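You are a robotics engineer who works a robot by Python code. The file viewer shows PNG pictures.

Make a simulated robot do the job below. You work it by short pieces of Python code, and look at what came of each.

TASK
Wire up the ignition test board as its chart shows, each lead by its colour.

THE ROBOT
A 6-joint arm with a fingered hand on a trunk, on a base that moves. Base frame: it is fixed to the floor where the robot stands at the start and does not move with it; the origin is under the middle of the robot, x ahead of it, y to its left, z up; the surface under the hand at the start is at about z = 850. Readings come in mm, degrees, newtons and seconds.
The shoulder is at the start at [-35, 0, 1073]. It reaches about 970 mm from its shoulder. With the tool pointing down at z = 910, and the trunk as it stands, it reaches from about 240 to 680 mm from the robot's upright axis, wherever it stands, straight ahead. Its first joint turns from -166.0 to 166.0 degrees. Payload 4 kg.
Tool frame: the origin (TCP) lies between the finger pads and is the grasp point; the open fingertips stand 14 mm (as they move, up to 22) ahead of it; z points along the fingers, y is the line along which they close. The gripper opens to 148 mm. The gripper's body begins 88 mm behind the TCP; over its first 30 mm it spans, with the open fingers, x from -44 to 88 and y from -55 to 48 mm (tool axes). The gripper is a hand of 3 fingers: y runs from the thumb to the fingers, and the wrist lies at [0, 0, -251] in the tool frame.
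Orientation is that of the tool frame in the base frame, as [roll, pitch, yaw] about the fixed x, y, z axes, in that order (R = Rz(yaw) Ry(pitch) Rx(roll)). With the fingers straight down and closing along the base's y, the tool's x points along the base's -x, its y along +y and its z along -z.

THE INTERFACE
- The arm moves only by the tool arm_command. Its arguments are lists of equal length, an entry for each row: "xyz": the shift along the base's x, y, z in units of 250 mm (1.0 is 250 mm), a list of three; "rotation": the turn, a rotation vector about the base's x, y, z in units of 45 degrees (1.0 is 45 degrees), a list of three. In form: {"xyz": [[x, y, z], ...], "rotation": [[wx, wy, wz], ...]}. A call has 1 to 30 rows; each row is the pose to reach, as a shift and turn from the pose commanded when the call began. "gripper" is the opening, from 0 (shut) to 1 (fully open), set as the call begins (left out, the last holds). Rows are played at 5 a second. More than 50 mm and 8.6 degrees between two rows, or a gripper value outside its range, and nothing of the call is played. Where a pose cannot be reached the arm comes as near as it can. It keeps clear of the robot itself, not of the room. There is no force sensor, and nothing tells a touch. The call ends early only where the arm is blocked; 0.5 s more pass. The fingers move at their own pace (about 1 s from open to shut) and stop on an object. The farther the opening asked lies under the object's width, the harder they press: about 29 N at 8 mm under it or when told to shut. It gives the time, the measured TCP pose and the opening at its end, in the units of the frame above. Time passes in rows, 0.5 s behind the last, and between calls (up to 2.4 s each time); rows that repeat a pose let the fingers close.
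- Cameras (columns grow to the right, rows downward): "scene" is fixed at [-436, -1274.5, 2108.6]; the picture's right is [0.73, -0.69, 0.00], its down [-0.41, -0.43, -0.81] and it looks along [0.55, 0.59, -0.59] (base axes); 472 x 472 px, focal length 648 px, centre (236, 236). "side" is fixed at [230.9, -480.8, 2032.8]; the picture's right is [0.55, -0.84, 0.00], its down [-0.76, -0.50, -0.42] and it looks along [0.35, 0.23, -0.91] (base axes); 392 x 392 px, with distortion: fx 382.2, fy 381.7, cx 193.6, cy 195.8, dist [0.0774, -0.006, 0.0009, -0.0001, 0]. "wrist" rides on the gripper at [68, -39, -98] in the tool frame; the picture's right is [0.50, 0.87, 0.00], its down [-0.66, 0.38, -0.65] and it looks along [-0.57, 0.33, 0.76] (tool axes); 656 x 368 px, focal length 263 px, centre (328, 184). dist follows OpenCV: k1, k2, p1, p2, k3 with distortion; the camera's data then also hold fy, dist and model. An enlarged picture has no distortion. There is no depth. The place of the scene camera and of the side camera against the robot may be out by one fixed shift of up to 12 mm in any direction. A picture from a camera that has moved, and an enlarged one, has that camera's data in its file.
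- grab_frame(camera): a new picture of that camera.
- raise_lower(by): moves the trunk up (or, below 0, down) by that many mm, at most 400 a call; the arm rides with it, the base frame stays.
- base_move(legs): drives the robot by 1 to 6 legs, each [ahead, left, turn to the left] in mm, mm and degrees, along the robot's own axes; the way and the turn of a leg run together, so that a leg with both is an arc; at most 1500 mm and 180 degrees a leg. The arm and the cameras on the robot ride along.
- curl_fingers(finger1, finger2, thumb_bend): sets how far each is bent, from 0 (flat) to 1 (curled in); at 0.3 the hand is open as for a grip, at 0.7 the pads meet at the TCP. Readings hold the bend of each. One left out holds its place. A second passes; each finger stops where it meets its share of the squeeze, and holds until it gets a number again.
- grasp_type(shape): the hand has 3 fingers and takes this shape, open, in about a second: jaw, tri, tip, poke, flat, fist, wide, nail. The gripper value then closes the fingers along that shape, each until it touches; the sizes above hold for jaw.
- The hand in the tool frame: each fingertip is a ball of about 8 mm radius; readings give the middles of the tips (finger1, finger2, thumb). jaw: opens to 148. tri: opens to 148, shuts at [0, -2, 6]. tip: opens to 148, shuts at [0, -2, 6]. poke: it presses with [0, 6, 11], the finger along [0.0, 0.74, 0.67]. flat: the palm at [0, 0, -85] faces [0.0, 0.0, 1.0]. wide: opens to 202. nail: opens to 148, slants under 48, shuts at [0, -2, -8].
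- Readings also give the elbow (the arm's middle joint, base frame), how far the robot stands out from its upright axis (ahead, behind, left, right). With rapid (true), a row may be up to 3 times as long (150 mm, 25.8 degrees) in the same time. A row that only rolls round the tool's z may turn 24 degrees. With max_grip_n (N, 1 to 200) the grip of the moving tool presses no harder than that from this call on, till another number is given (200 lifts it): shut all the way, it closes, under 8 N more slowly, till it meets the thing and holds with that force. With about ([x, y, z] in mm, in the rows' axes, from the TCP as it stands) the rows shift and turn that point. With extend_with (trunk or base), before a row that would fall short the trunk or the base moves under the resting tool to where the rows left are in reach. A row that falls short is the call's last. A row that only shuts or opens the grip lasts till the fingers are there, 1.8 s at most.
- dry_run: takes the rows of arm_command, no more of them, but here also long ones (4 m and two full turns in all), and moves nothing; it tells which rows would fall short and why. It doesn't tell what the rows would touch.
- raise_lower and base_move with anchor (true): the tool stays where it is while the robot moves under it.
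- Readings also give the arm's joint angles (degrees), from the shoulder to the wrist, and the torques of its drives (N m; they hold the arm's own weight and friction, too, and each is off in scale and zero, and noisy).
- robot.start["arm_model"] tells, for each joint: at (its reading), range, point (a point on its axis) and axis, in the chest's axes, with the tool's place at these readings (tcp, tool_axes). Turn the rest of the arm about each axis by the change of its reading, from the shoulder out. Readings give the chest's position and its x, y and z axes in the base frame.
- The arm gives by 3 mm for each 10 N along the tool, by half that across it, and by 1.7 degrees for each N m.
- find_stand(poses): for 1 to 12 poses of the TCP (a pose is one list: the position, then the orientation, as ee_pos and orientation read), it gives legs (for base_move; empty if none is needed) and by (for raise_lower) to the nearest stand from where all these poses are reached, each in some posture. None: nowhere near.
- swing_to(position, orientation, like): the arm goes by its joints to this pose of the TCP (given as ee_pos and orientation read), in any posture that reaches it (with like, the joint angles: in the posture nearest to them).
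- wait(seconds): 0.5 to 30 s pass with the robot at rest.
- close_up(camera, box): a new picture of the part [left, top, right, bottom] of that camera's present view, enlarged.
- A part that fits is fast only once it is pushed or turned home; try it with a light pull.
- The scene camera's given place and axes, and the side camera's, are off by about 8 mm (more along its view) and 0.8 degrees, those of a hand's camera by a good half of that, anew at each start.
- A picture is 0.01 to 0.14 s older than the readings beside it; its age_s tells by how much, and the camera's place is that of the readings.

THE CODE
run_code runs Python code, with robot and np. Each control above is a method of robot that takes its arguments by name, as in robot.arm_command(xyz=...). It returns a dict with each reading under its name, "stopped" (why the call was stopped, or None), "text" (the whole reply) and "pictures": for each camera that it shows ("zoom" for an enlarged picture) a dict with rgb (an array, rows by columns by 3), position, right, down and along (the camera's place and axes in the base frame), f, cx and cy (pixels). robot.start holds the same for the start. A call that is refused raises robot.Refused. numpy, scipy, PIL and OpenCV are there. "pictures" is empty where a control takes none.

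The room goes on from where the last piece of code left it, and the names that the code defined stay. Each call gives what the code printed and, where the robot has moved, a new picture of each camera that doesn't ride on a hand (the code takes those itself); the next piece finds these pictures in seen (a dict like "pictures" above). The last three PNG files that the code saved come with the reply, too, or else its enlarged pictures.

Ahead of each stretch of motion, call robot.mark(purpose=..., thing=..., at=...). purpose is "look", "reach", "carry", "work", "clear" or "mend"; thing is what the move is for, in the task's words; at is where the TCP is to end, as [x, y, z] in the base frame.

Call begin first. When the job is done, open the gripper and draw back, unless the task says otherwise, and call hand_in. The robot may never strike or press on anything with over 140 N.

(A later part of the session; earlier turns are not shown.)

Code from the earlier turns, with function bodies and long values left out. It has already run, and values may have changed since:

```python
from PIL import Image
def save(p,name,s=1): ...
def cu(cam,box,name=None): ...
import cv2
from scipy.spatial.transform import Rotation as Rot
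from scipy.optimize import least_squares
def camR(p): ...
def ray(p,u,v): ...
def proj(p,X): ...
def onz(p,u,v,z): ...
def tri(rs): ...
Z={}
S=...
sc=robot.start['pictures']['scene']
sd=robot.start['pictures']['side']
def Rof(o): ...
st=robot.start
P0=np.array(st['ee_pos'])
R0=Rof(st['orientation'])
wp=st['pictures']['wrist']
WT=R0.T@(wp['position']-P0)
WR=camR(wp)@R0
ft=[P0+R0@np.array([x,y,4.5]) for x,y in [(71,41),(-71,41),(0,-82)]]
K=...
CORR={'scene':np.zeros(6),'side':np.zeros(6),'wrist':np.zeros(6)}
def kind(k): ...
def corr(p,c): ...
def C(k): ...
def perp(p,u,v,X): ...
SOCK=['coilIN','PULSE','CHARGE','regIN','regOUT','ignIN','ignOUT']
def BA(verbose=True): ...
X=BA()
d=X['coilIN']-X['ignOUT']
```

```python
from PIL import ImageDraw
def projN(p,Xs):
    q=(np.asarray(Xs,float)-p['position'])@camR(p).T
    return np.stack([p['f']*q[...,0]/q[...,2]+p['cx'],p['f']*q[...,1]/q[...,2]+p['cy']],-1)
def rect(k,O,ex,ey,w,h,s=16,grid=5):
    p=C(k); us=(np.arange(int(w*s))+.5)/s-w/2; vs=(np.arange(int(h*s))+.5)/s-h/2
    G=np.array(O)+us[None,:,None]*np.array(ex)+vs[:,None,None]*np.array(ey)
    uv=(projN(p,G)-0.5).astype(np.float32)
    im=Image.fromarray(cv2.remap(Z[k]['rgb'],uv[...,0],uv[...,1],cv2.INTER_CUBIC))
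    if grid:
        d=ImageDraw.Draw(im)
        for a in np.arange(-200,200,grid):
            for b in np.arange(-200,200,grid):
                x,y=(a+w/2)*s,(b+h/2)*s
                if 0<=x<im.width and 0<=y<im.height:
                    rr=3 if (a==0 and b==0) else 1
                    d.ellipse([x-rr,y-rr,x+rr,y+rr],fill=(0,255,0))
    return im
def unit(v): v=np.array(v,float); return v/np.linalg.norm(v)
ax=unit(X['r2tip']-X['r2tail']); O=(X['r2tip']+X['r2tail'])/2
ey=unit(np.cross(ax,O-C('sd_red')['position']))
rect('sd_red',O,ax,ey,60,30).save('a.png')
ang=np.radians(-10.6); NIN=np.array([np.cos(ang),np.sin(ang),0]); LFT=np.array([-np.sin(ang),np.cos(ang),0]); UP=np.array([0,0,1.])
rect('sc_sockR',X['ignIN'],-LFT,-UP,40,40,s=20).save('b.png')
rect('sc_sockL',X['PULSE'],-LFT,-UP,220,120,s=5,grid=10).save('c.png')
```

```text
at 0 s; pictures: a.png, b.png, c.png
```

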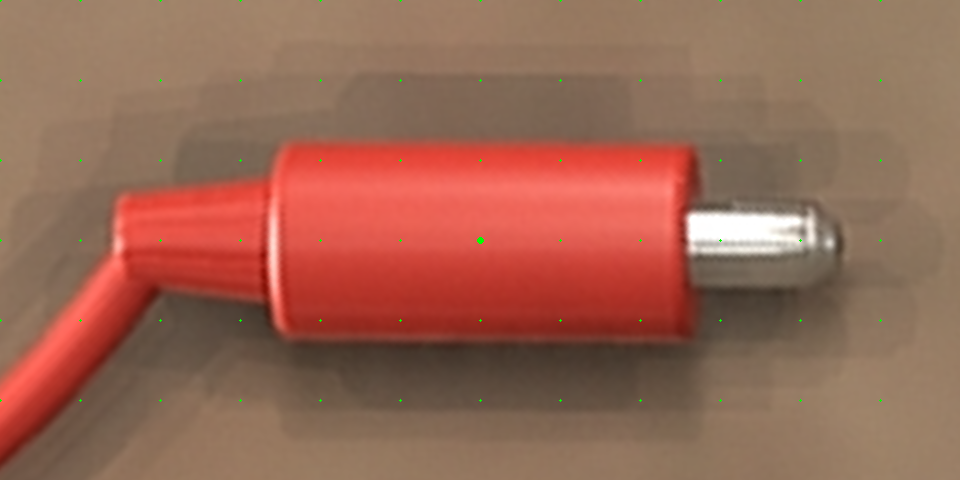

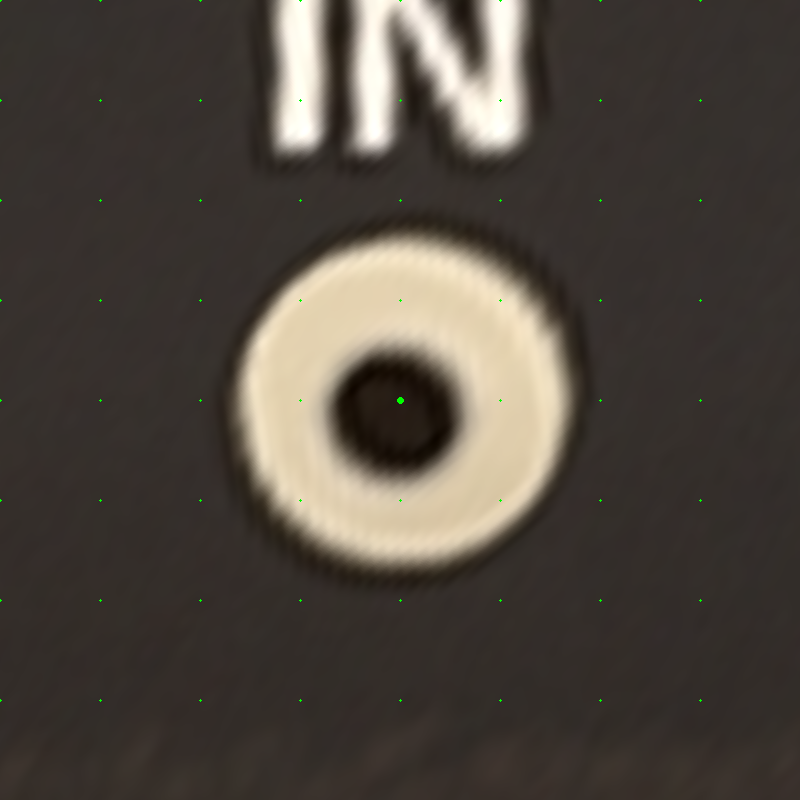

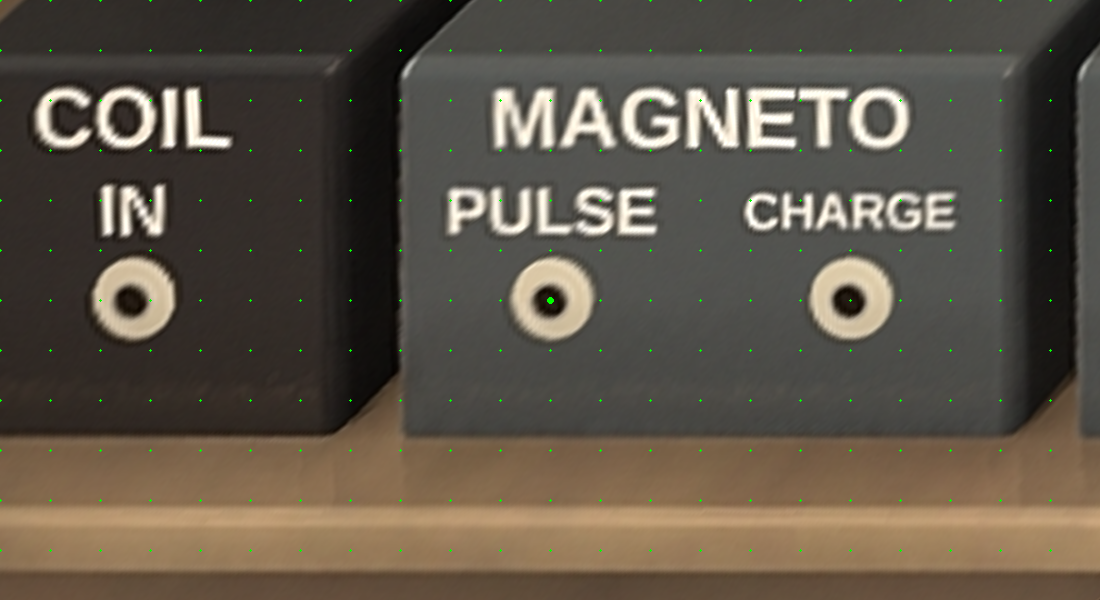

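```python
AM=robot.start['arm_model']
def gripR(psi,tau,az=30):
    psi,tau,az=np.radians([psi,tau,az])
    fw=np.array([np.cos(psi),np.sin(psi),0]); z=-np.cos(tau)*UP+np.sin(tau)*fw; t=np.cos(tau)*fw+np.sin(tau)*UP
    tt=np.array([np.cos(az),np.sin(az),0]); zz=np.array([0,0,1.])
    return np.c_[t,np.cross(z,t),z]@np.c_[tt,np.cross(zz,tt),zz].T
def eul(R): return Rot.from_matrix(R).as_euler('xyz',degrees=True)
def pose(P,R): return [float(v) for v in np.r_[P,eul(R)]]
def head(n):
    d=X[n+'tip']-X[n+'tail']; return np.degrees(np.arctan2(d[1],d[0]))
def mid(n): return (X[n+'tip']+X[n+'tail'])/2
for tau in (0,25,45):
    print('tau',tau)
    for n in ['y1','y2','b1','b2','r1','r2']:
        r=robot.find_stand(poses=[pose(mid(n)+[0,0,10],gripR(head(n),tau))]); print(n,r['text'].replace('\n',' | '))
    r=robot.find_stand(poses=[pose(X[k]-20*NIN,gripR(-10.6,tau)) for k in SOCK]); print('socks',r['text'].replace('\n',' | '))
print(tri([ray(C('sc_base'),425/2,913/2),ray(C('sd_base'),432/2,640/2)]),tri([ray(C('sc_base'),280/2,752/2),ray(C('sd_base'),272/2,523/2)]))
```

```text
tau 0
y1 legs: None | by: None
y2 legs: None | by: None
b1 legs: [[75.0, 75.0, 0.0]] | by: 0.0
b2 legs: [] | by: 0.0
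r1 legs: [] | by: 0.0
r2 legs: [] | by: 0.0
socks legs: [[0.0, -300.0, 0.0], [0.0, 0.0, 90.0]] | by: 0.0
tau 25
y1 legs: None | by: None
y2 legs: None | by: None
b1 legs: [] | by: 0.0
b2 legs: [] | by: 0.0
r1 legs: [] | by: 0.0
r2 legs: [] | by: 0.0
socks legs: [[0.0, -300.0, 0.0]] | by: 0.0
tau 45
y1 legs: None | by: None
y2 legs: None | by: None
b1 legs: [] | by: 0.0
b2 legs: [] | by: 0.0
r1 legs: [] | by: 0.0
r2 legs: [] | by: 0.0
socks legs: [[0.0, -150.0, 0.0]] | by: 0.0
(array([  96.44, -143.05,  381.77]), array([5.08, 5.08])) (array([ 95.32,  56.18, 374.35]), array([2.34, 2.34]))
at 0 s; pictures: scene, side
```

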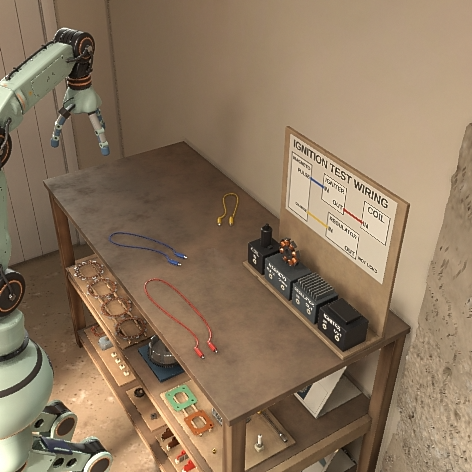

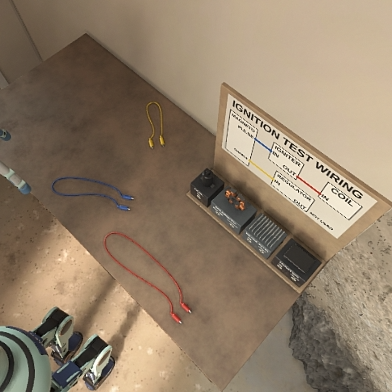

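```python
def dry(Ps,Rs,Pc=None,Rc=None):
    Pc=P0 if Pc is None else Pc; Rc=R0 if Rc is None else Rc
    xyz=[list((np.array(p)-Pc)/250) for p in Ps]; rot=[list(np.degrees(Rot.from_matrix(R@Rc.T).as_rotvec())/45) for R in Rs]
    return robot.dry_run(xyz=xyz,rotation=rot)
for tau in (25,0,-20,-45):
    for n in ['y2']:
        r=robot.find_stand(poses=[pose(mid(n)+[0,0,10],gripR(head(n),tau))]); print(tau,n,r['text'].replace('\n',' | '))
        print(dry([mid(n)+[0,0,10]],[gripR(head(n),tau)])['text'])
for x in (680,700,720,740,760,780,800):
    print(x,robot.find_stand(poses=[pose([x,60,865],R0)])['text'].replace('\n',' | '))
sdb=C('sd_base')
print('toes',onz(sdb,468/2,665/2,30),onz(sdb,335/2,555/2,30))
for n,(u,v) in dict(FL=(43.5,180),FR=(229,419),BR=(411,327),BL=(184,141)).items(): print(n,onz(corr(sc,CORR['scene']),u,v,850))
```

```text
25 y2 legs: None | by: None
would fall short: row 1 (row 1: joint 5 at its end (1 is at the shoulder); short by 259.0 mm and 33.0 degrees; no clear posture reaches the last pose from here; it does with the base 300.0 mm ahead and 0.0 to the left; with extend_with the robot looks for a place from which the rows are in reach)
fingertips at the last pose, as now bent (base frame): [[722.0, 11.0, 895.0], [744.0, 141.0, 843.0], [850.0, 46.0, 843.0]]
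0 y2 legs: None | by: None
would fall short: row 1 (row 1: the arm is stretched; short by 146.0 mm and 18.0 degrees; no clear posture reaches the last pose from here; it does with the base 200.0 mm ahead and 0.0 to the left; with extend_with the robot looks for a place from which the rows are in reach)
fingertips at the last pose, as now bent (base frame): [[719.0, 7.0, 860.0], [748.0, 146.0, 860.0], [854.0, 51.0, 860.0]]
-20 y2 legs: [[75.0, 75.0, 0.0]] | by: 0.0
would fall short: row 1 (row 1: the arm is stretched; short by 43.0 mm and 5.0 degrees; no clear posture reaches the last pose from here; it does with the base 100.0 mm ahead and 0.0 to the left; it does with the tool turned by [-5.0, -28.0, -9.0] degrees about the base axes; with extend_with the robot looks for a place from which the rows are in reach)
fingertips at the last pose, as now bent (base frame): [[724.0, 12.0, 832.0], [748.0, 145.0, 874.0], [854.0, 51.0, 874.0]]
-45 y2 legs: [[75.0, 75.0, 0.0]] | by: 0.0
would fall short: row 1 (row 1: joint 6 at its end (1 is at the shoulder); short by 163.0 mm and 23.0 degrees; another posture of the arm reaches the last pose; with extend_with the robot looks for a place from which the rows are in reach)
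fingertips at the last pose, as now bent (base frame): [[738.0, 28.0, 804.0], [743.0, 140.0, 891.0], [849.0, 45.0, 891.0]]
680 legs: [[75.0, 75.0, 0.0]] | by: 0.0
700 legs: [[75.0, 75.0, 0.0]] | by: 0.0
720 legs: [[75.0, 75.0, 0.0]] | by: 0.0
740 legs: [[75.0, 75.0, 0.0], [0.0, 0.0, 60.0]] | by: 0.0
760 legs: [[75.0, 75.0, 0.0], [0.0, 0.0, 90.0]] | by: 0.0
780 legs: None | by: None
800 legs: None | by: None
toes [  74.61 -128.38   30.  ] [82.97 77.78 30.  ]
FL [479.68 717.14 850.  ]
FR [ 242.37 -551.17  850.  ]
BR [ 824.46 -665.72  850.  ]
BL [1063.74  604.82  850.  ]
at 0 s; pictures: scene, side
```

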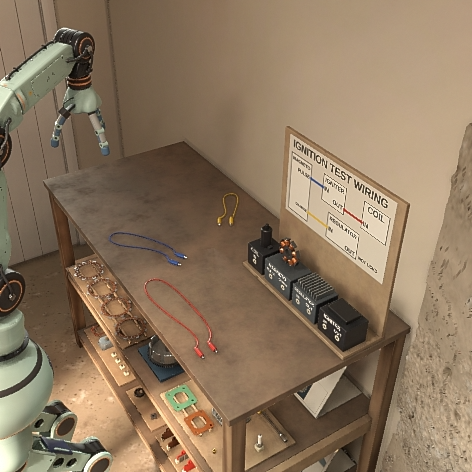

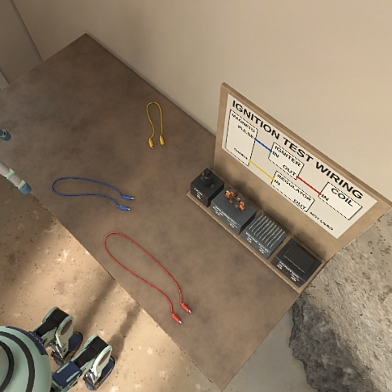

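```python
JI=[0,1,3,4,5,6]
Q0=np.array(AM['at']); RNG=np.array(AM['range'])
AX=np.array(AM['axis']); PT=np.array(AM['point'])
TA=np.array(AM['tool_axes']).T; U_,_,V_=np.linalg.svd(TA); TA=U_@V_
def fk(q,chest,full=False):
    cp,cR=chest; R=np.eye(3); t=np.zeros(3); pts=[]
    for i in JI:
        pts.append(cp+cR@(R@PT[i]+t))
        Ri=Rot.from_rotvec(unit(AX[i])*np.radians(q[i]-Q0[i])).as_matrix()
        t=R@(PT[i]-Ri@PT[i])+t; R=R@Ri
    P=cp+cR@(R@np.array(AM['tcp'])+t); Rr=cR@R@TA
    return (P,Rr,pts) if full else (P,Rr)
def chest_of(r): return np.array(r['chest position']),np.array(r['chest axes']).T
CH0=chest_of(st)
def chest_at(x,y,h):
    Rz=Rot.from_euler('z',h,degrees=True).as_matrix(); return Rz@CH0[0]+[x,y,0],Rz@CH0[1]
def ik(P,R,q0,chest):
    q=np.array(q0,float)
    def f(x):
        q[JI]=x; p,r=fk(q,chest); return np.r_[p-P,200*Rot.from_matrix(r@R.T).as_rotvec()]
    s=least_squares(f,q[JI].copy(),method='lm'); q[JI]=s.x; return q.copy(),np.linalg.norm(s.fun)
def interp(Pa,Ra,Pb,Rb,s):
    return Pa+(Pb-Pa)*s, Rot.from_rotvec(Rot.from_matrix(Rb@Ra.T).as_rotvec()*s).as_matrix()@Ra
def chain(ws,q,chest,P=None,R=None,n=6):
    P,R=fk(q,chest)
    for name,Pb,Rb in ws:
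        lo=np.full(7,1e9);hi=-lo; em=0
        for s in np.arange(1,n+1)/n:
            p,r=interp(P,R,np.array(Pb,float),Rb,s); q,e=ik(p,r,q,chest); lo=np.minimum(lo,q);hi=np.maximum(hi,q); em=max(em,e)
        bad=[i+1 for i in JI if lo[i]<RNG[i,0]+4 or hi[i]>RNG[i,1]-4]
        print(f'{name:10s}',np.round(q[JI]),'err',round(em,1),'LIMIT' if bad else '',bad or '', 'min j6',round(lo[5]))
        P,R=np.array(Pb,float),Rb
    return q
print(fk(Q0,CH0))
def B(n,l,z): return np.array([*(X['PULSE']+n*NIN+l*LFT)[:2],z])
def toB(P): d=np.array(P)-X['PULSE']; return np.array([d@NIN,d@LFT,P[2]])
TAU=45
ws=[('y2rev',mid('y2'),gripR(head('y2')+180,TAU)),('up',B(-120,150,1130),gripR(60,TAU)),('lay',B(-130,-250,860),gripR(70,TAU)),('y1',B(-120,80,860),gripR(70,TAU)),
('CHARGE',X['CHARGE']-25*NIN,gripR(-10.6,TAU)),('y2',B(-130,-250,860),gripR(-110,TAU)),('regIN',X['regIN']-25*NIN,gripR(-10.6,TAU)),
('b1',mid('b1'),gripR(head('b1'),TAU)),('PULSE',X['PULSE']-25*NIN,gripR(-10.6,TAU)),('b2',mid('b2'),gripR(head('b2'),TAU)),('ignIN',X['ignIN']-25*NIN,gripR(-10.6,TAU)),
('r1',mid('r1'),gripR(head('r1'),TAU)),('ignOUT',X['ignOUT']-25*NIN,gripR(-10.6,TAU)),('r2',mid('r2'),gripR(head('r2'),TAU)),('coilIN',X['coilIN']-25*NIN,gripR(-10.6,TAU))]
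for S_ in [(0,0,0),(50,-80,0)]:
    print(S_); chain(ws,Q0,chest_at(*S_))
yc=[(213,265),(220,230),(218,150),(210,85),(190,55),(165,48),(135,62),(123,90),(135,140),(160,195),(168,235),(160,268),(145,283)]
pts=np.array([onz(C('sd_yel'),u,v,852) for u,v in yc]); print('yellow cable',np.linalg.norm(np.diff(pts,axis=0),axis=1).sum())
for k in X: print(k,toB(X[k]))
```

```text
(array([ 333.  ,   92.2 , 1310.74]), array([[-1.,  0.,  0.],
       [ 0.,  1.,  0.],
       [-0., -0., -1.]]))
(0, 0, 0)
y2rev      [  5.  62.  45.  53.  46. -26.] err 0.0   min j6 46
up         [ 30.  25.  73.  51.  79. -42.] err 0.0   min j6 49
lay        [ 56.  80.  12.  46.  96. -63.] err 57.1   min j6 83
y1         [ 33.  52.  70.  52.  73. -70.] err 33.7   min j6 73
CHARGE     [ 32.  40.  88.  91.  19. -43.] err 0.0   min j6 19
y2         [  30.   58.   56.  313.   60. -194.] err 0.0 LIMIT [5, 7] min j6 7
regIN      [  39.   45.   80.  259.  -24. -214.] err 0.0 LIMIT [5, 7] min j6 -24
b1         [ -18.   41.   92.  477.  -56. -348.] err 0.0 LIMIT [5, 7] min j6 -56
PULSE      [  27.   37.   93.  284.  -14. -232.] err 0.0 LIMIT [5, 7] min j6 -46
b2         [ -18.   37.  101.  474.  -54. -342.] err 0.0 LIMIT [5, 7] min j6 -54
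ignIN      [  48.   56.   59.  242.  -35. -200.] err 0.0 LIMIT [5, 7] min j6 -42
r1         [  23.   33.  111.  467.  -42. -339.] err 0.0 LIMIT [5, 7] min j6 -42
ignOUT     [  51.   63.   44.  235.  -42. -192.] err 0.0 LIMIT [5, 7] min j6 -42
r2         [  24.   30.  119.  461.  -41. -332.] err 0.0 LIMIT [5, 7] min j6 -41
coilIN     [  18.   35.   97.  310.   -9. -254.] err 0.0 LIMIT [5, 7] min j6 -37
(50, -80, 0)
y2rev      [ -1.  51.  68.  64.  35. -36.] err 0.0   min j6 35
up         [ 24.  12.  93.  53.  71. -44.] err 0.0   min j6 38
lay        [ 55.  75.  25.  44. 102. -68.] err 0.0   min j6 74
y1         [ 29.  41.  93.  58.  63. -78.] err 0.0   min j6 63
CHARGE     [ 27.  31. 107. 127.  19. -77.] err 0.0   min j6 19
y2         [  26.   45.   83.  306.   53. -178.] err 0.0 LIMIT [5, 7] min j6 14
regIN      [ 35.  34. 102. 109.  22. -64.] err 0.0 LIMIT [5, 7] min j6 14
b1         [ -28.   40.   95.  300.   61. -161.] err 0.0 LIMIT [5] min j6 17
PULSE      [ 20.  29. 110. 145.  16. -90.] err 0.0 LIMIT [5] min j6 16
b2         [ -29.   36.  104.  298.   59. -156.] err 0.0 LIMIT [5] min j6 18
ignIN      [ 46.  42.  88.  86.  29. -47.] err 0.0 LIMIT [5] min j6 19
r1         [  15.   27.  126.  284.   44. -146.] err 0.0 LIMIT [5] min j6 17
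ignOUT     [ 50.  46.  79.  78.  33. -40.] err 0.0 LIMIT [5] min j6 16
r2         [  15.   25.  133.  279.   43. -139.] err 0.0 LIMIT [5] min j6 18
coilIN     [  10.   28.  112.  177.   14. -115.] err 0.0 LIMIT [5] min j6 14
yellow cable 345.63716096676137
coilIN [  0.14  83.93 891.58]
PULSE [  0.     0.   891.65]
CHARGE [  0.12 -59.55 891.67]
regIN [   0.11 -130.15  891.62]
regOUT [   0.23 -180.32  891.62]
ignIN [   0.26 -249.08  891.58]
ignOUT [   0.03 -300.96  891.59]
b1tip [-142.36  247.76  856.26]
b2tip [-176.35  227.58  856.24]
b1tail [-166.08  285.72  856.49]
b2tail [-200.    265.4   856.39]
r1tip [-274.63 -146.83  856.43]
r2tip [-314.78 -147.52  856.4 ]
r1tail [-275.17 -103.18  856.33]
r2tail [-315.2  -103.8   856.35]
y1tip [ 68.95 323.82 855.65]
y2tip [ 35.94 345.02 855.91]
y1tail [ 94.32 362.56 857.27]
y2tail [ 58.83 382.71 856.23]
at 0 s; pictures: none, as the robot has not moved
```

```python
def single(ws,chest):
    for name,Pb,Rb in ws:
        best=None
        for q5 in (-60,0,60):
            q,e=ik(np.array(Pb,float),Rb,[20,40,0,85,q5,40,0],chest)
            q=(q+180)%360-180
            if q[5]<0: q[5]*=-1; q[4]=(q[4]+360)%360-180; q[6]=(q[6]+360)%360-180
            if best is None or e<best[1]-1e-3: best=(q,e)
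        print(f'  {name:8s}',np.round(best[0][JI]),round(best[1],1))
def WS(TAU): return [('y2rev',mid('y2'),gripR(head('y2')+180,TAU)),('lay',B(-130,-220,860),gripR(65,TAU)),('y1',B(-120,100,860),gripR(70,TAU)),
('CHARGE',X['CHARGE']-25*NIN,gripR(-10.6,TAU)),('y2',B(-130,-220,860),gripR(-115,TAU)),('regIN',X['regIN']-25*NIN,gripR(-10.6,TAU)),
('b1',mid('b1'),gripR(head('b1'),TAU)),('PULSE',X['PULSE']-25*NIN,gripR(-10.6,TAU)),('ignIN',X['ignIN']-25*NIN,gripR(-10.6,TAU)),
('ignOUT',X['ignOUT']-25*NIN,gripR(-10.6,TAU)),('r2',mid('r2'),gripR(head('r2'),TAU)),('coilIN',X['coilIN']-25*NIN,gripR(-10.6,TAU))]
for S_,T_,dz in [((40,-100,0),35,0),((40,-100,0),38,-120)]:
    print(S_,T_,dz); c=chest_at(*S_); single(WS(T_),(c[0]+[0,0,dz],c[1]))
```

```text
(40, -100, 0) 35 0
  y2rev    [-5. 55. 55. 36. 40. -7.] 0.0
  lay      [ 50.  55.  61.  39.  79. -71.] 0.0
  y1       [ 21.  36.  95.  51.  53. -68.] 0.0
  CHARGE   [ 24.  31. 100.  63.  12. -11.] 0.0
  y2       [ 24.  43.  81. -39.  55. 176.] 0.0
  regIN    [ 32.  34.  95.  62.  18. -15.] 0.0
  b1       [ -26.   39.   92.  -49.   56. -171.] 0.0
  PULSE    [ 17.  29. 102.  56.   7.   0.] 0.0
  ignIN    [ 42.  41.  82.  55.  29. -14.] 0.0
  ignOUT   [ 47.  46.  74.  51.  34. -12.] 0.0
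  r2       [  17.   21.  132.  -69.   34. -152.] 0.0
  coilIN   [  8.  29. 103.  -8.   4.  71.] 0.0
(40, -100, 0) 38 -120
  y2rev    [-5. 45. 55. 35. 46. -3.] 0.0
  lay      [ 52.  48.  56.  41.  91. -65.] 0.0
  y1       [ 23.  26.  93.  47.  65. -59.] 0.0
  CHARGE   [25. 19. 98. 38. 20. 15.] 0.0
  y2       [ 24.  34.  78. -38.  66. 169.] 0.0
  regIN    [33. 23. 94. 45. 26.  4.] 0.0
  b1       [ -28.   28.   89.  -47.   68. -179.] 0.0
  PULSE    [ 18.  18. 101.  26.  16.  31.] 0.0
  ignIN    [44. 31. 80. 47. 36. -4.] 0.0
  ignOUT   [48. 37. 72. 46. 41. -4.] 0.0
  r2       [  16.    4.  130.  -53.   46. -175.] 0.0
  coilIN   [  8.  17. 101.  -2.  14.  65.] 0.0
at 0 s; pictures: none, as the robot has not moved
```

```python
def show(r):
    print({k:r[k] for k in ['stopped','time','ee_pos','orientation','finger_gap','bend','fingertips','joint angles','joint torques'] if k in r})
LAST=None
robot.mark(purpose='reach',thing='yellow lead',at=[float(v) for v in mid('y2')])
r=robot.raise_lower(by=-130); LAST=r; print(r['text'])
CH0=chest_of(r); print(fk(np.array(r['joint angles']),CH0,True))
```

```text
time: 2.1
ee_pos: [333.3, 92.8, 1181.3]
orientation: [180.0, 0.1, 180.0]
finger_gap: 148.0
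shape: jaw
bend: [0.3, 0.3, 0.3]
fingertips: [[70.1, 40.8, 6.2], [-70.6, 41.3, 7.0], [-0.3, -81.1, 6.3]]
joint angles: [-20.5, -10.6, 0.0, 75.4, -4.5, 103.2, -71.0]
joint torques: [0.1, -8.78, -0.43, -6.84, 0.08, 0.04, -0.04]
elbow: [23.3, -9.1, 1315.4]
trunk travel left (down, up): [-95.0, 222.0]
robot x, y, heading: [2.3, -2.8, 0.1]
stands out: [416.0, 317.0, 362.0, 260.0]
chest position: [-59.6, -0.4, 950.0]
chest axes: [[0.976, 0.0, -0.218], [0.0, 1.0, 0.0], [0.218, 0.0, 0.976]]
(array([ 333.92,   92.61, 1181.82]), array([[-1., -0.,  0.],
       [-0.,  1.,  0.],
       [-0.,  0., -1.]]), [array([-66.83,  -0.4 , 779.98]), array([-30.32,  -0.4 , 943.46]), array([  22.61,  -11.4 , 1315.9 ]), array([ 117.03,   17.91, 1378.27]), array([ 333.27,   92.41, 1432.54]), array([ 333.41,   92.47, 1362.54])])
at 2 s; pictures: scene, side
```

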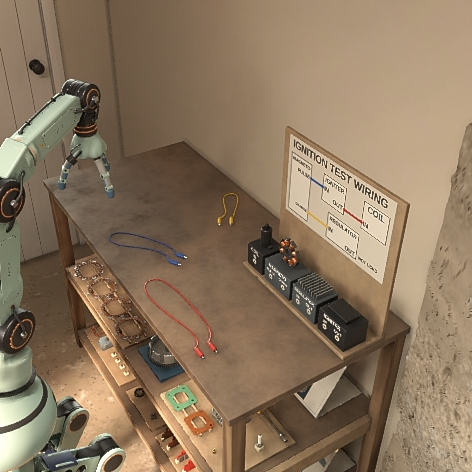

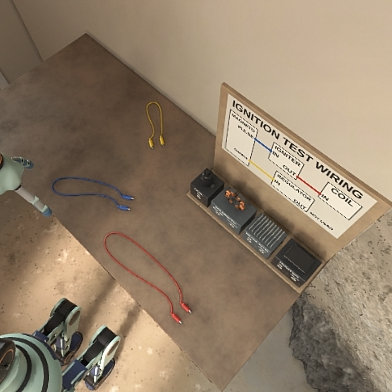

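```python
def wcam(r=None):
    r=r or LAST; P=np.array(r['ee_pos']);R=Rof(r['orientation']); M=WR@R.T
    return dict(position=P+R@WT,right=M[0],down=M[1],along=M[2],f=263.4,cx=328.,cy=184.)
CNT=[0]; POSE={}
def snap(cam,Xw,half=None):
    pre={'scene':'sc','side':'sd','wrist':'w'}[cam]
    base=wcam() if cam=='wrist' else robot.start['pictures'][cam]
    u,v=proj(corr(base,CORR[cam]),Xw)
    W,H={'scene':(472,472),'side':(392,392),'wrist':(656,368)}[cam]
    hw=half or W/12; hh=hw*H/W
    u=np.clip(u,hw,W-hw); v=np.clip(v,hh,H-hh)
    r=robot.close_up(camera=cam,box=[float(u-hw),float(v-hh),float(u+hw),float(v+hh)])
    CNT[0]+=1; k=f'{pre}_{CNT[0]}'; Z[k]=r['pictures']['zoom']; POSE[k]=LAST; return k
def full(cam='wrist'):
    CNT[0]+=1; k={'scene':'sc','side':'sd','wrist':'w'}[cam]+f'_{CNT[0]}'; Z[k]=robot.grab_frame(camera=cam)['pictures'][cam]; POSE[k]=LAST; return k
def sheet(ims,name,cols=2):
    ims=[Image.fromarray(Z[i]['rgb']) if isinstance(i,str) else i for i in ims]
    w=max(i.width for i in ims);h=max(i.height for i in ims);rows=(len(ims)+cols-1)//cols
    o=Image.new('RGB',(w*min(cols,len(ims)),h*rows))
    for j,i in enumerate(ims): o.paste(i,((j%cols)*w,(j//cols)*h))
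    o.save(name)
kf=full(); kb=snap('wrist',(mid('b1')+mid('b2'))/2); ky=snap('wrist',(mid('y1')+mid('y2'))/2)
kh=snap('scene',np.array(LAST['ee_pos'])+[0,0,20]); kh2=snap('side',np.array(LAST['ee_pos'])+[40,-20,20],45)
print(kf,kb,ky,kh,kh2)
sheet([kf,kb,ky],'a.png'); sheet([Image.fromarray(Z[k]['rgb']).resize((Z[k]['rgb'].shape[1]*2,)*2,Image.LANCZOS) for k in (kh,kh2)],'b.png')
for S_,T_ in [((50,-60,-10),38)]:
    print(S_,T_); single(WS(T_),chest_at(*S_))
k1=snap('scene',[130,-100,380],60);k2=snap('side',[130,-60,380],50);sheet([k1,k2],'c.png')
```

```text
w_1 w_2 w_3 sc_4 sd_5
(50, -60, -10) 38
  y2rev    [-11.  39.  61.  35.  46.  -8.] 0.0
  lay      [ 46.  52.  42.  41.  99. -63.] 0.0
  y1       [ 19.  23.  91.  45.  69. -61.] 0.0
  CHARGE   [21. 17. 96. 41. 24.  8.] 0.0
  y2       [ 19.  31.  76. -38.  65. 165.] 0.0
  regIN    [28. 21. 90. 46. 30. -0.] 0.0
  b1       [ -36.   22.   97.  -51.   66. -178.] 0.0
  PULSE    [ 14.  14. 100.  33.  19.  20.] 0.0
  ignIN    [39. 31. 73. 46. 42. -5.] 0.0
  ignOUT   [43. 37. 63. 45. 47. -4.] 0.0
  r2       [ 14.   0. 129. -55.  43. 179.] 0.0
  coilIN   [  3.  12. 102.   9.  15.  50.] 0.0
at 2 s; pictures: a.png, b.png, c.png
```

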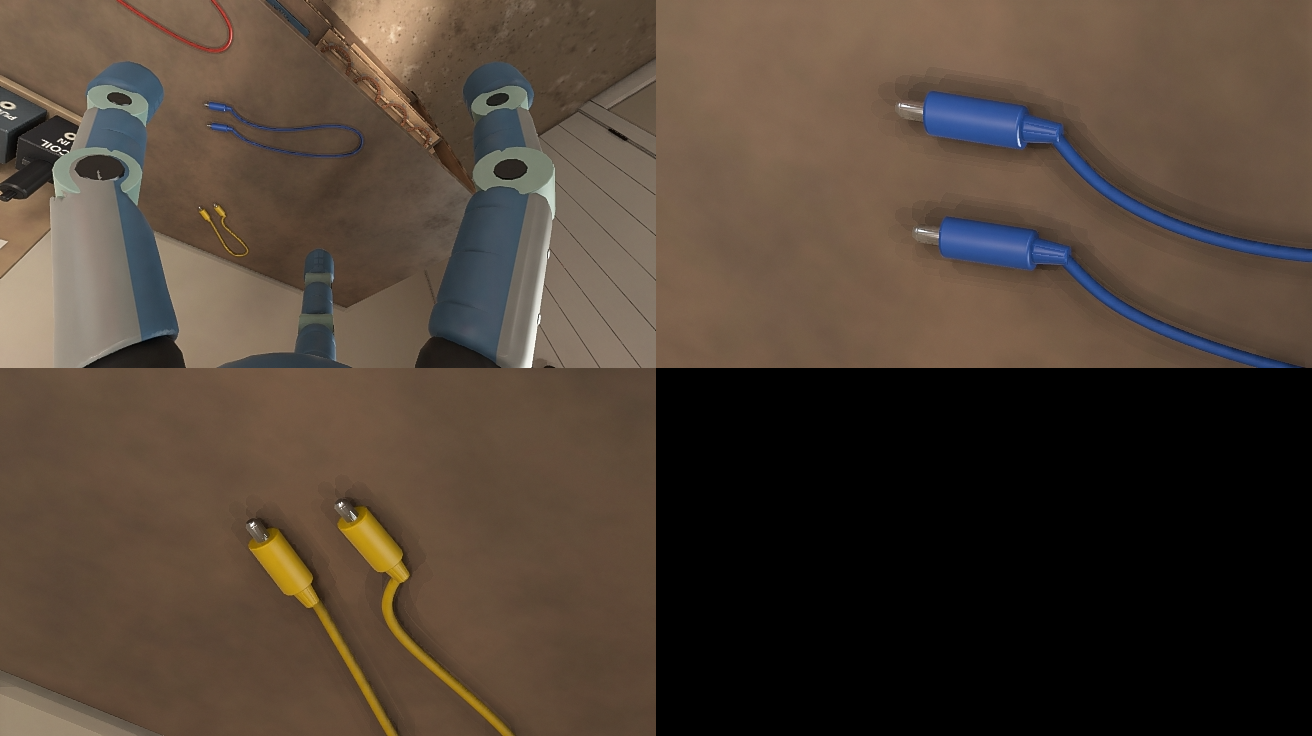

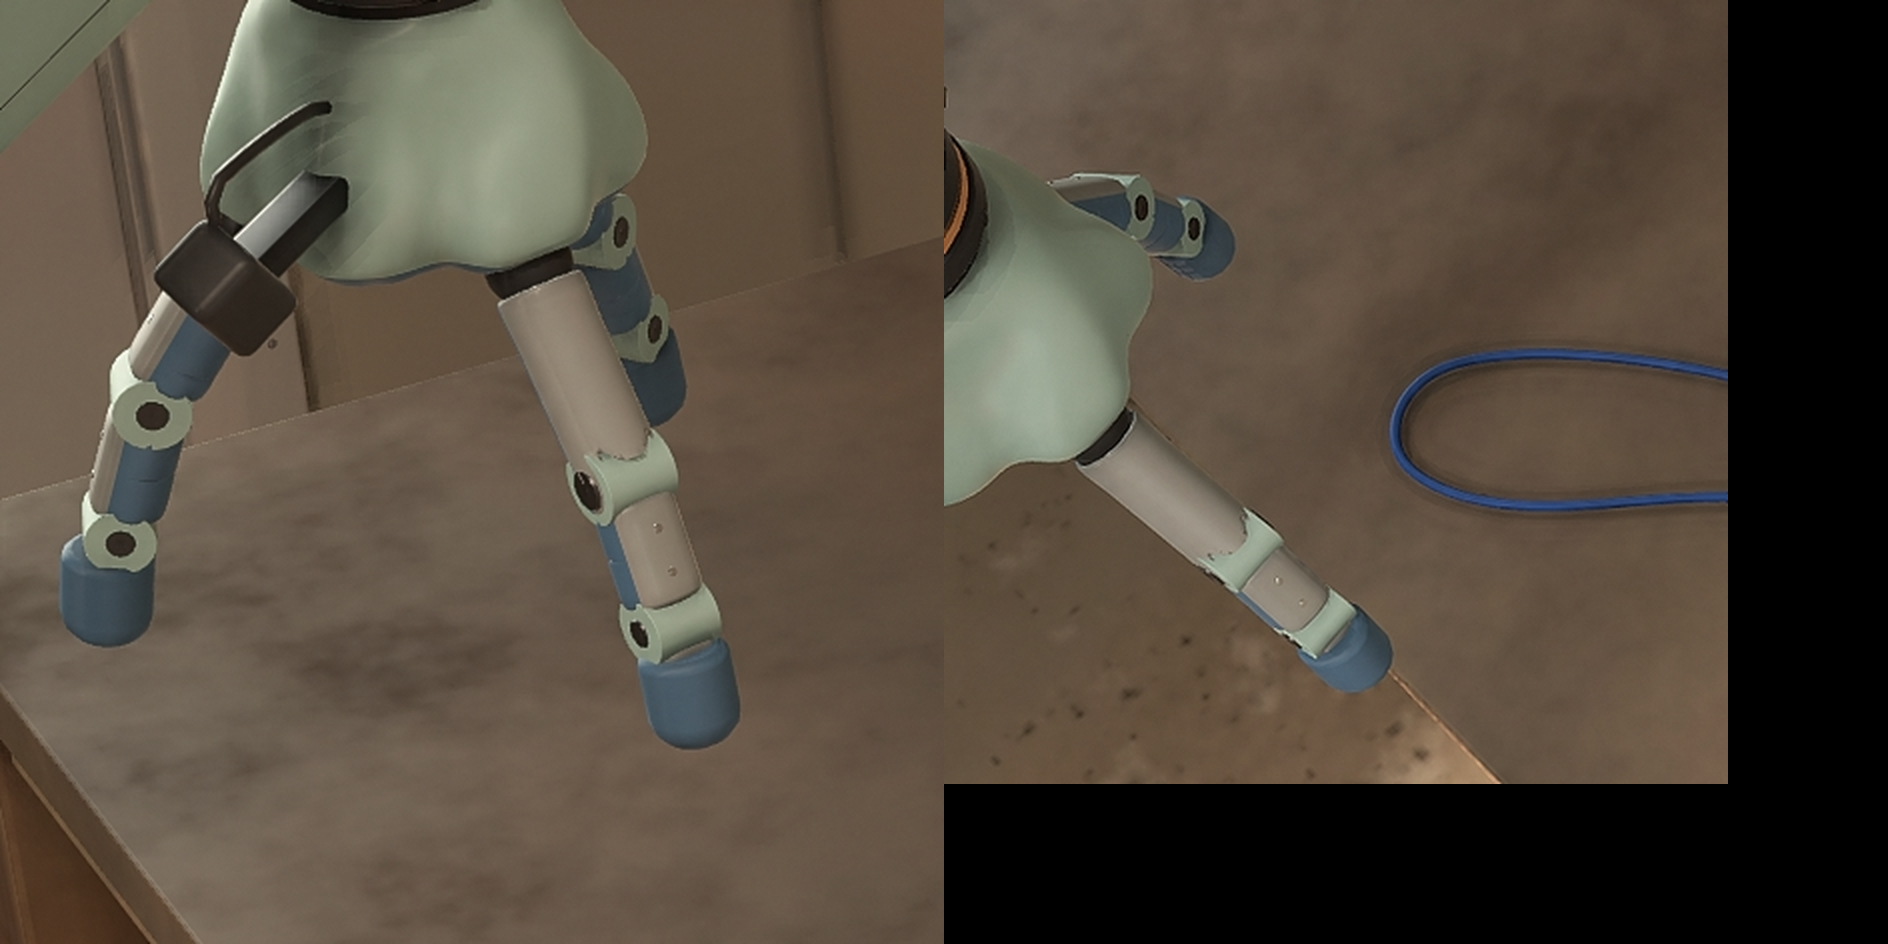

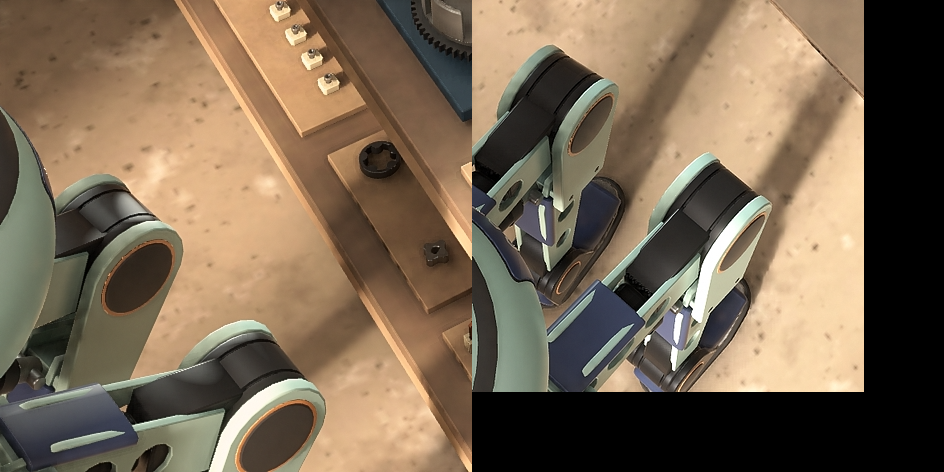

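```python
knee,e=tri([ray(C(k1),277,436),ray(C(k2),266,240)]); print(knee,e)
gap=340-(np.array([50,-60,0])@NIN)-(knee[0]+55); print('gap after step',gap)
kc=snap('wrist',X['coilIN']); kp=snap('wrist',X['PULSE'])
if gap>70:
    r=robot.base_move(legs=[[50,-60,-10]]); LAST=r; print(r['text'])
```

```text
[ 136.39 -140.23  349.59] [0.65 0.65]
gap after step 88.42535586615
time: 3.6
ee_pos: [387.8, -28.1, 1180.7]
orientation: [180.0, 0.0, 170.3]
finger_gap: 148.0
shape: jaw
bend: [0.3, 0.3, 0.3]
fingertips: [[70.1, 40.8, 6.2], [-70.6, 41.3, 7.0], [-0.3, -81.1, 6.3]]
joint angles: [-20.4, -10.6, 0.0, 75.6, -4.5, 103.1, -71.1]
joint torques: [-0.2, -9.26, -0.41, -7.04, 0.03, 0.14, -0.01]
elbow: [65.5, -77.5, 1317.3]
trunk travel left (down, up): [-95.0, 222.0]
robot x, y, heading: [41.8, -60.8, -10.2]
stands out: [416.0, 317.0, 362.0, 260.0]
chest position: [-15.6, -51.9, 950.4]
chest axes: [[0.9613, -0.1683, -0.2183], [0.1724, 0.985, 0.0001], [0.215, -0.0377, 0.9759]]
at 4 s; pictures: scene, side, 077_zoom.png, 078_zoom.png
```

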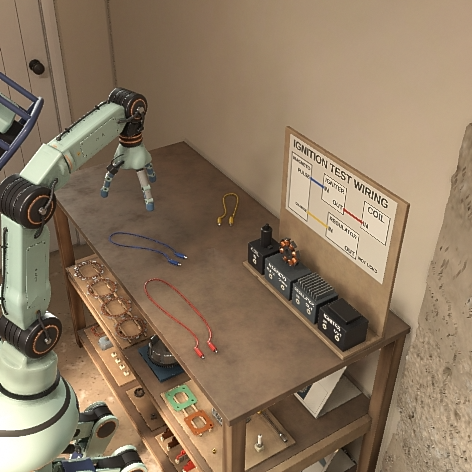

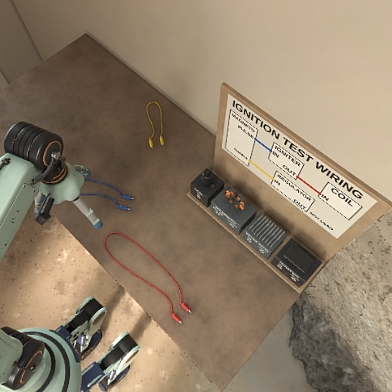

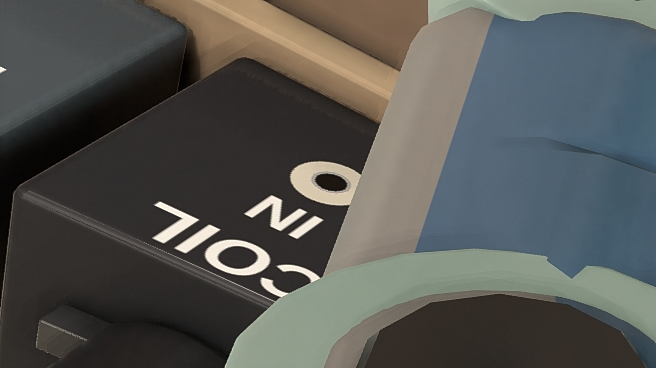

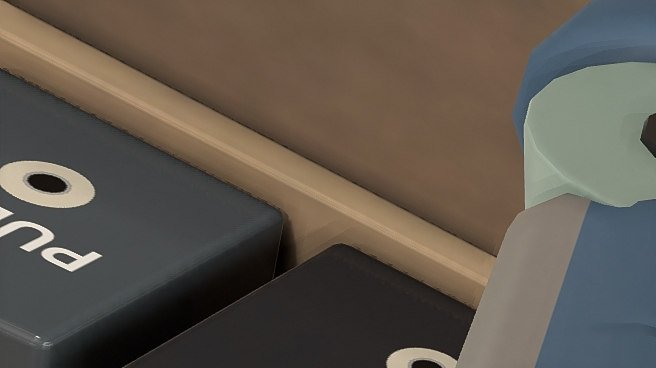

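```python
from scipy.ndimage import map_coordinates, gaussian_filter, label, binary_fill_holes
from scipy.spatial import ConvexHull
def score(k,col):
    im=gaussian_filter(Z[k]['rgb'].astype(float),(0.7,0.7,0)); R_,G_,B_=im[...,0],im[...,1],im[...,2]
    if col=='y': return 1-(B_+3)/(G_+3), im
    if col=='r': return 1-(G_+3)/(R_+3), im
    return 1-(R_+3)/(B_+3), im
THR={'y':0.55,'r':0.48,'b':0.57}
def circ(c,a,r,n=40):
    e1=unit(np.cross(a,[0.01,0.02,1]));e2=np.cross(a,e1);t=np.arange(n)*2*np.pi/n
    return c+r*(np.cos(t)[:,None]*e1+np.sin(t)[:,None]*e2)
def body_pts(c,a): return np.vstack([circ(c+s*a,a,r) for s,r in ((-13,5.4),(-12.4,6),(12.4,6),(13,5.4))])
def pin_pts(c,a): return np.vstack([circ(c+s*a,a,r,20) for s,r in ((13,2.75),(21,2.75),(23,1.4))])
def tail_pts(c,a): return np.vstack([circ(c+s*a,a,r,20) for s,r in ((-13,3.8),(-23,2.7))])
def hull2(p,P3):
    uv=projN(p,P3); h=ConvexHull(uv); return uv[h.vertices],h.equations
def sdist(eq,pts): return (pts@eq[:,:2].T+eq[:,2]).max(1)
def edges(k,col,c,a,wmm=2.0,p=None):
    p=p or C(k); sc_,im=score(k,col); ppm=p['f']/((c-p['position'])@p['along'])
    V,eq=hull2(p,body_pts(c,a)); _,ep=hull2(p,pin_pts(c,a)); _,et=hull2(p,tail_pts(c,a))
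    Vc=np.vstack([V,V[:1]]); L=np.r_[0,np.cumsum(np.linalg.norm(np.diff(Vc,axis=0),axis=1))]
    s=np.arange(120)*L[-1]/120; pts=np.c_[np.interp(s,L,Vc[:,0]),np.interp(s,L,Vc[:,1])]
    N=eq[(pts@eq[:,:2].T+eq[:,2]).argmax(1),:2]; out=[]
    ts=np.arange(-wmm*ppm-3,wmm*ppm+3,0.5); H,W=sc_.shape
    for q,n in zip(pts,N):
        if sdist(ep,q[None])[0]<0.8*ppm or sdist(et,q[None])[0]<0.8*ppm: continue
        ln=q+ts[:,None]*n
        if ln.min()<1 or ln[:,0].max()>W-2 or ln[:,1].max()>H-2: continue
        co=[ln[:,1]-.5,ln[:,0]-.5]; v=map_coordinates(sc_,co,order=1)>THR[col]
        idx=np.where(v[:-1]&~v[1:])[0]
        idx=[i for i in idx if i>=4 and i<len(ts)-6 and v[i-4:i].all() and not v[i+1:i+6].any()]
        if not idx: continue
        i=idx[-1]; rgb=np.stack([map_coordinates(im[...,j],co,order=1) for j in range(3)],1)
        g=np.linalg.norm(np.gradient(rgb,axis=0),axis=1); lo,hi=max(i-4,0),min(i+6,len(ts))
        w=g[lo:hi]**3; t=(ts[lo:hi]*w).sum()/w.sum()
        o=rgb[min(i+8,len(ts)-1)]
        if o[2]>o[0]*1.25 and o[2]>45 and o[1]>o[0]*1.15: continue   # a finger lies behind or over this edge
        out.append(q+t*n)
    return np.array(out).reshape(-1,2),ppm
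def adir(psi,th): psi,th=np.radians([psi,th]); return np.array([np.cos(psi)*np.cos(th),np.sin(psi)*np.cos(th),np.sin(th)])
def angs(a): return np.degrees(np.arctan2(a[1],a[0])),np.degrees(np.arcsin(a[2]))
def plugfit(keys,col,c,a,prior=None,ws=(4,2.5,1.5,1.0),cams=None):
    x=np.r_[c,angs(a)]; x0=x.copy(); cams=cams or {k:C(k) for k in keys}
    for w in ws:
        E={k:edges(k,col,x[:3],adir(*x[3:]),w,cams[k]) for k in keys}
        def f(x):
            r=[]
            for k in keys:
                if len(E[k][0]): r+=list(sdist(hull2(cams[k],body_pts(x[:3],adir(*x[3:])))[1],E[k][0])/E[k][1]/(0.15*w))
            r+=list((x-x0)/[15,15,15,20,20])
            if prior: r+=list(prior(x))
            return np.array(r)
        s=least_squares(f,x,loss='cauchy',diff_step=None,x_scale=1.0); x=s.x
    info={k:(len(E[k][0]),round(float(np.median(np.abs(sdist(hull2(cams[k],body_pts(x[:3],adir(*x[3:])))[1],E[k][0]))))/E[k][1],2) if len(E[k][0]) else None) for k in keys}
    plugfit.E=E
    return x[:3],adir(*x[3:]),info
def overlay(k,c=None,a=None,E=None,s=1,pts=(),p=None,crop=None):
    p=p or C(k); im=Image.fromarray(Z[k]['rgb']); im=im.resize((int(im.width*s),int(im.height*s)),Image.LANCZOS); d=ImageDraw.Draw(im)
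    if c is not None:
        for P3 in (body_pts(c,a),pin_pts(c,a),tail_pts(c,a)):
            V=hull2(p,P3)[0]*s; d.line([tuple(v) for v in V]+[tuple(V[0])],fill=(0,255,0))
    if E is not None:
        for u,v in E*s: d.ellipse([u-1,v-1,u+1,v+1],fill=(255,0,255))
    for P in pts:
        u,v=projN(p,P)*s; d.line([u-5,v,u+5,v],fill=(0,255,255)); d.line([u,v-5,u,v+5],fill=(0,255,255))
    return im
def shift_init(k,col,c,a,rad=12):
    # coarse search of the best image shift of the body
    p=C(k); m=(score(k,col)[0]>THR[col]).astype(np.float32); ppm=p['f']/((c-p['position'])@p['along'])
    V=hull2(p,body_pts(c,a))[0]; o=np.floor(V.min(0))-6; T=np.zeros(tuple((np.ceil(V.max(0))-o+7).astype(int)[::-1]),np.uint8)
    cv2.fillConvexPoly(T,np.round(V-o).astype(np.int32),1); T=T.astype(np.float32)*1.3-0.3
    pad=int(rad*ppm)+max(T.shape)+2; mm=np.pad(m,pad); res=cv2.matchTemplate(mm,T,cv2.TM_CCORR)
    yy,xx=np.mgrid[:res.shape[0],:res.shape[1]]; dx=xx-pad-o[0]; dy=yy-pad-o[1]
    res[dx**2+dy**2>(rad*ppm)**2]=-1e9; i=np.unravel_index(res.argmax(),res.shape)
    return c+(dx[i]*p['right']+dy[i]*p['down'])/ppm
def sockfit(k,P,half=16):
    s=12; im=np.array(rect(k,P,-LFT,-UP,2*half,2*half,s=s,grid=0)).astype(float); g=im.mean(2)
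    best=None
    for thr in (0.45,):
        br=g>(np.percentile(g,97)*thr+g.min()*(1-thr))
        lab,n=label(binary_fill_holes(br)&~br)
        for i in range(1,n+1):
            m=lab==i; A=m.sum()/s/s
            if 18<A<48:
                yy,xx=np.nonzero(m); ev=np.linalg.eigvalsh(np.cov(xx,yy))
                if ev[1]/ev[0]<1.6:
                    q=((xx.mean()+.5)/s-half,(yy.mean()+.5)/s-half)
                    if best is None or np.hypot(*q)<np.hypot(*best[0]): best=(q,A)
    if best is None: return None
    Pw=np.array(P)-LFT*best[0][0]-UP*best[0][1]
    return projN(C(k),Pw),Pw,2*np.sqrt(best[1]/np.pi)
PL={n:(mid(n),adir(head(n),0)) for n in ['b1','b2','r1','r2','y1','y2']}
def addplug(k,n,tag=None,rad=10):
    c,a=PL[n]; c1=shift_init(k,n[0],c,a,rad); p=C(k); d=unit(c1-p['position'])
    c2,a2,info=plugfit([k],n[0],c1,a,prior=lambda x:[((x[:3]-c1)@d)/0.3,(x[4])/0.5],ws=(2.5,1.5,1.0))
    tag=tag or n
    for nm,s in (('F',13),('R',-13)): S.setdefault(tag+nm,[]).append((k,*projN(p,c2+s*a2)))
    print(k,n,c2-c,np.round(angs(a2),1),info); return overlay(k,c2,a2,plugfit.E[k][0])
def addsock(k,n):
    f=sockfit(k,X[n])
    if f is None: print(k,n,'not found'); return
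    S.setdefault(n,[]).append((k,*f[0])); print(k,n,f[1]-X[n],round(f[2],2))
S_old=S; S={}
for n in SOCK:
    for k,_,_ in S_old[n]: addsock(k,n)
addsock(kc,'coilIN'); addsock(kp,'PULSE')
kb3=snap('wrist',(mid('b1')+mid('b2'))/2); ky3=snap('wrist',(mid('y1')+mid('y2'))/2)
ims=[]
for n,ks in dict(b=['sd_blue','sc_blue','w_plugs',kb,kb3],r=['sd_red','sc_red'],y=['sd_yel','sc_yel','w_plugs',ky,ky3]).items():
    for k in ks:
        for i in '12': im=addplug(k,n+i)
        ims.append(im)
sheet(ims,'a.png',3)
```

```text
sc_sockL coilIN [ 0.02  0.09 -0.45] 6.32
sd_sockL coilIN [ 0.04  0.24 -1.23] 6.41
sc_sockL PULSE [ 0.01  0.07 -0.36] 6.35
sd_sockL PULSE [ 0.06  0.3  -0.76] 6.38
w_sock PULSE [ 0.06  0.34 -0.68] 6.52
sc_sockL CHARGE [-0.01 -0.05 -0.48] 6.31
sd_sockL CHARGE [ 0.01  0.04 -1.11] 6.28
w_sock CHARGE [ 0.    0.02 -0.96] 6.39
sc_sockL regIN [-0.03 -0.18 -0.53] 6.36
sd_sockR regIN [-0.05 -0.28 -1.09] 6.44
sc_sockR regOUT [ 0.03  0.14 -0.56] 6.38
sd_sockR regOUT [-0.   -0.   -1.13] 6.43
sc_sockR ignIN [ 0.04  0.23 -0.73] 6.35
sd_sockR ignIN [-0.03 -0.15 -1.44] 6.35
sc_sockR ignOUT [ 0.02  0.1  -0.49] 6.37
sd_sockR ignOUT [-0.03 -0.16 -0.77] 6.32
w_8 coilIN [-0.13 -0.67 -1.8 ] 6.48
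w_9 PULSE [-0.09 -0.46 -1.97] 6.45
sd_blue b1 [ 0.26 -0.54 -0.58] [-69.5   0. ] {'sd_blue': (72, np.float64(0.11))}
sd_blue b2 [-0.58  1.22  0.04] [-69.9  -0. ] {'sd_blue': (43, np.float64(0.02))}
sc_blue b1 [-1.09  1.84  0.63] [-69.9  -0. ] {'sc_blue': (40, np.float64(0.07))}
sc_blue b2 [ 0.58 -0.14 -0.06] [-70.1  -0. ] {'sc_blue': (49, np.float64(0.07))}
w_plugs b1 [-0.12  0.22 -0.03] [-66.8  -0.1] {'w_plugs': (90, np.float64(0.37))}
w_plugs b2 [ 10.3   -2.53 -21.19] [-69.9   0. ] {'w_plugs': (87, np.float64(0.05))}
w_2 b1 [ 4.83 -1.39 -8.11] [-70.1   0.2] {'w_2': (95, np.float64(0.03))}
w_2 b2 [ 1.7  -0.85 -3.95] [-70.    0.1] {'w_2': (92, np.float64(0.02))}
w_10 b1 [  6.12   1.46 -11.81] [-69.7  -0.2] {'w_10': (94, np.float64(0.02))}
w_10 b2 [ 1.95  0.44 -5.27] [-69.6  -0. ] {'w_10': (92, np.float64(0.01))}
sd_red r1 [ 0.03 -0.23  0.08] [-99.7  -0.2] {'sd_red': (94, np.float64(0.03))}
sd_red r2 [ 0.05 -0.36  0.15] [-99.7  -0.1] {'sd_red': (94, np.float64(0.12))}
sc_red r1 [ 0.11 -0.78 -0.65] [-99.1  -0.4] {'sc_red': (92, np.float64(0.09))}
sc_red r2 [ 0.09 -0.74 -0.57] [-98.6  -2. ] {'sc_red': (92, np.float64(0.02))}
sd_yel y1 [-0.62 -0.75 -0.52] [-133.1   -7.6] {'sd_yel': (90, np.float64(0.11))}
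sd_yel y2 [-0.39 -0.87 -0.34] [-132.3   -0.2] {'sd_yel': (88, np.float64(0.05))}
sc_yel y1 [ 4.08 -0.21  3.7 ] [-131.4   -0.2] {'sc_yel': (42, np.float64(0.06))}
sc_yel y2 [-0.03 -0.49 -0.53] [-132.1    0. ] {'sc_yel': (60, np.float64(0.06))}
w_plugs y1 [ 0.25 -0.51  0.12] [-136.7   -0.2] {'w_plugs': (91, np.float64(0.1))}
w_plugs y2 [-0.08 -0.42  0.19] [-132.3    0.3] {'w_plugs': (92, np.float64(0.08))}
w_3 y1 [-15.98  -0.89  11.39] [-136.5   -1.4] {'w_3': (92, np.float64(0.02))}
w_3 y2 [-11.59  -1.2    8.44] [-134.     2.2] {'w_3': (93, np.float64(0.02))}
w_11 y1 [-8.7  -1.72  6.64] [-133.8   -4. ] {'w_11': (92, np.float64(0.02))}
w_11 y2 [-11.05  -2.68   9.22] [-133.4    1.9] {'w_11': (92, np.float64(0.02))}
at 4 s; pictures: a.png
```

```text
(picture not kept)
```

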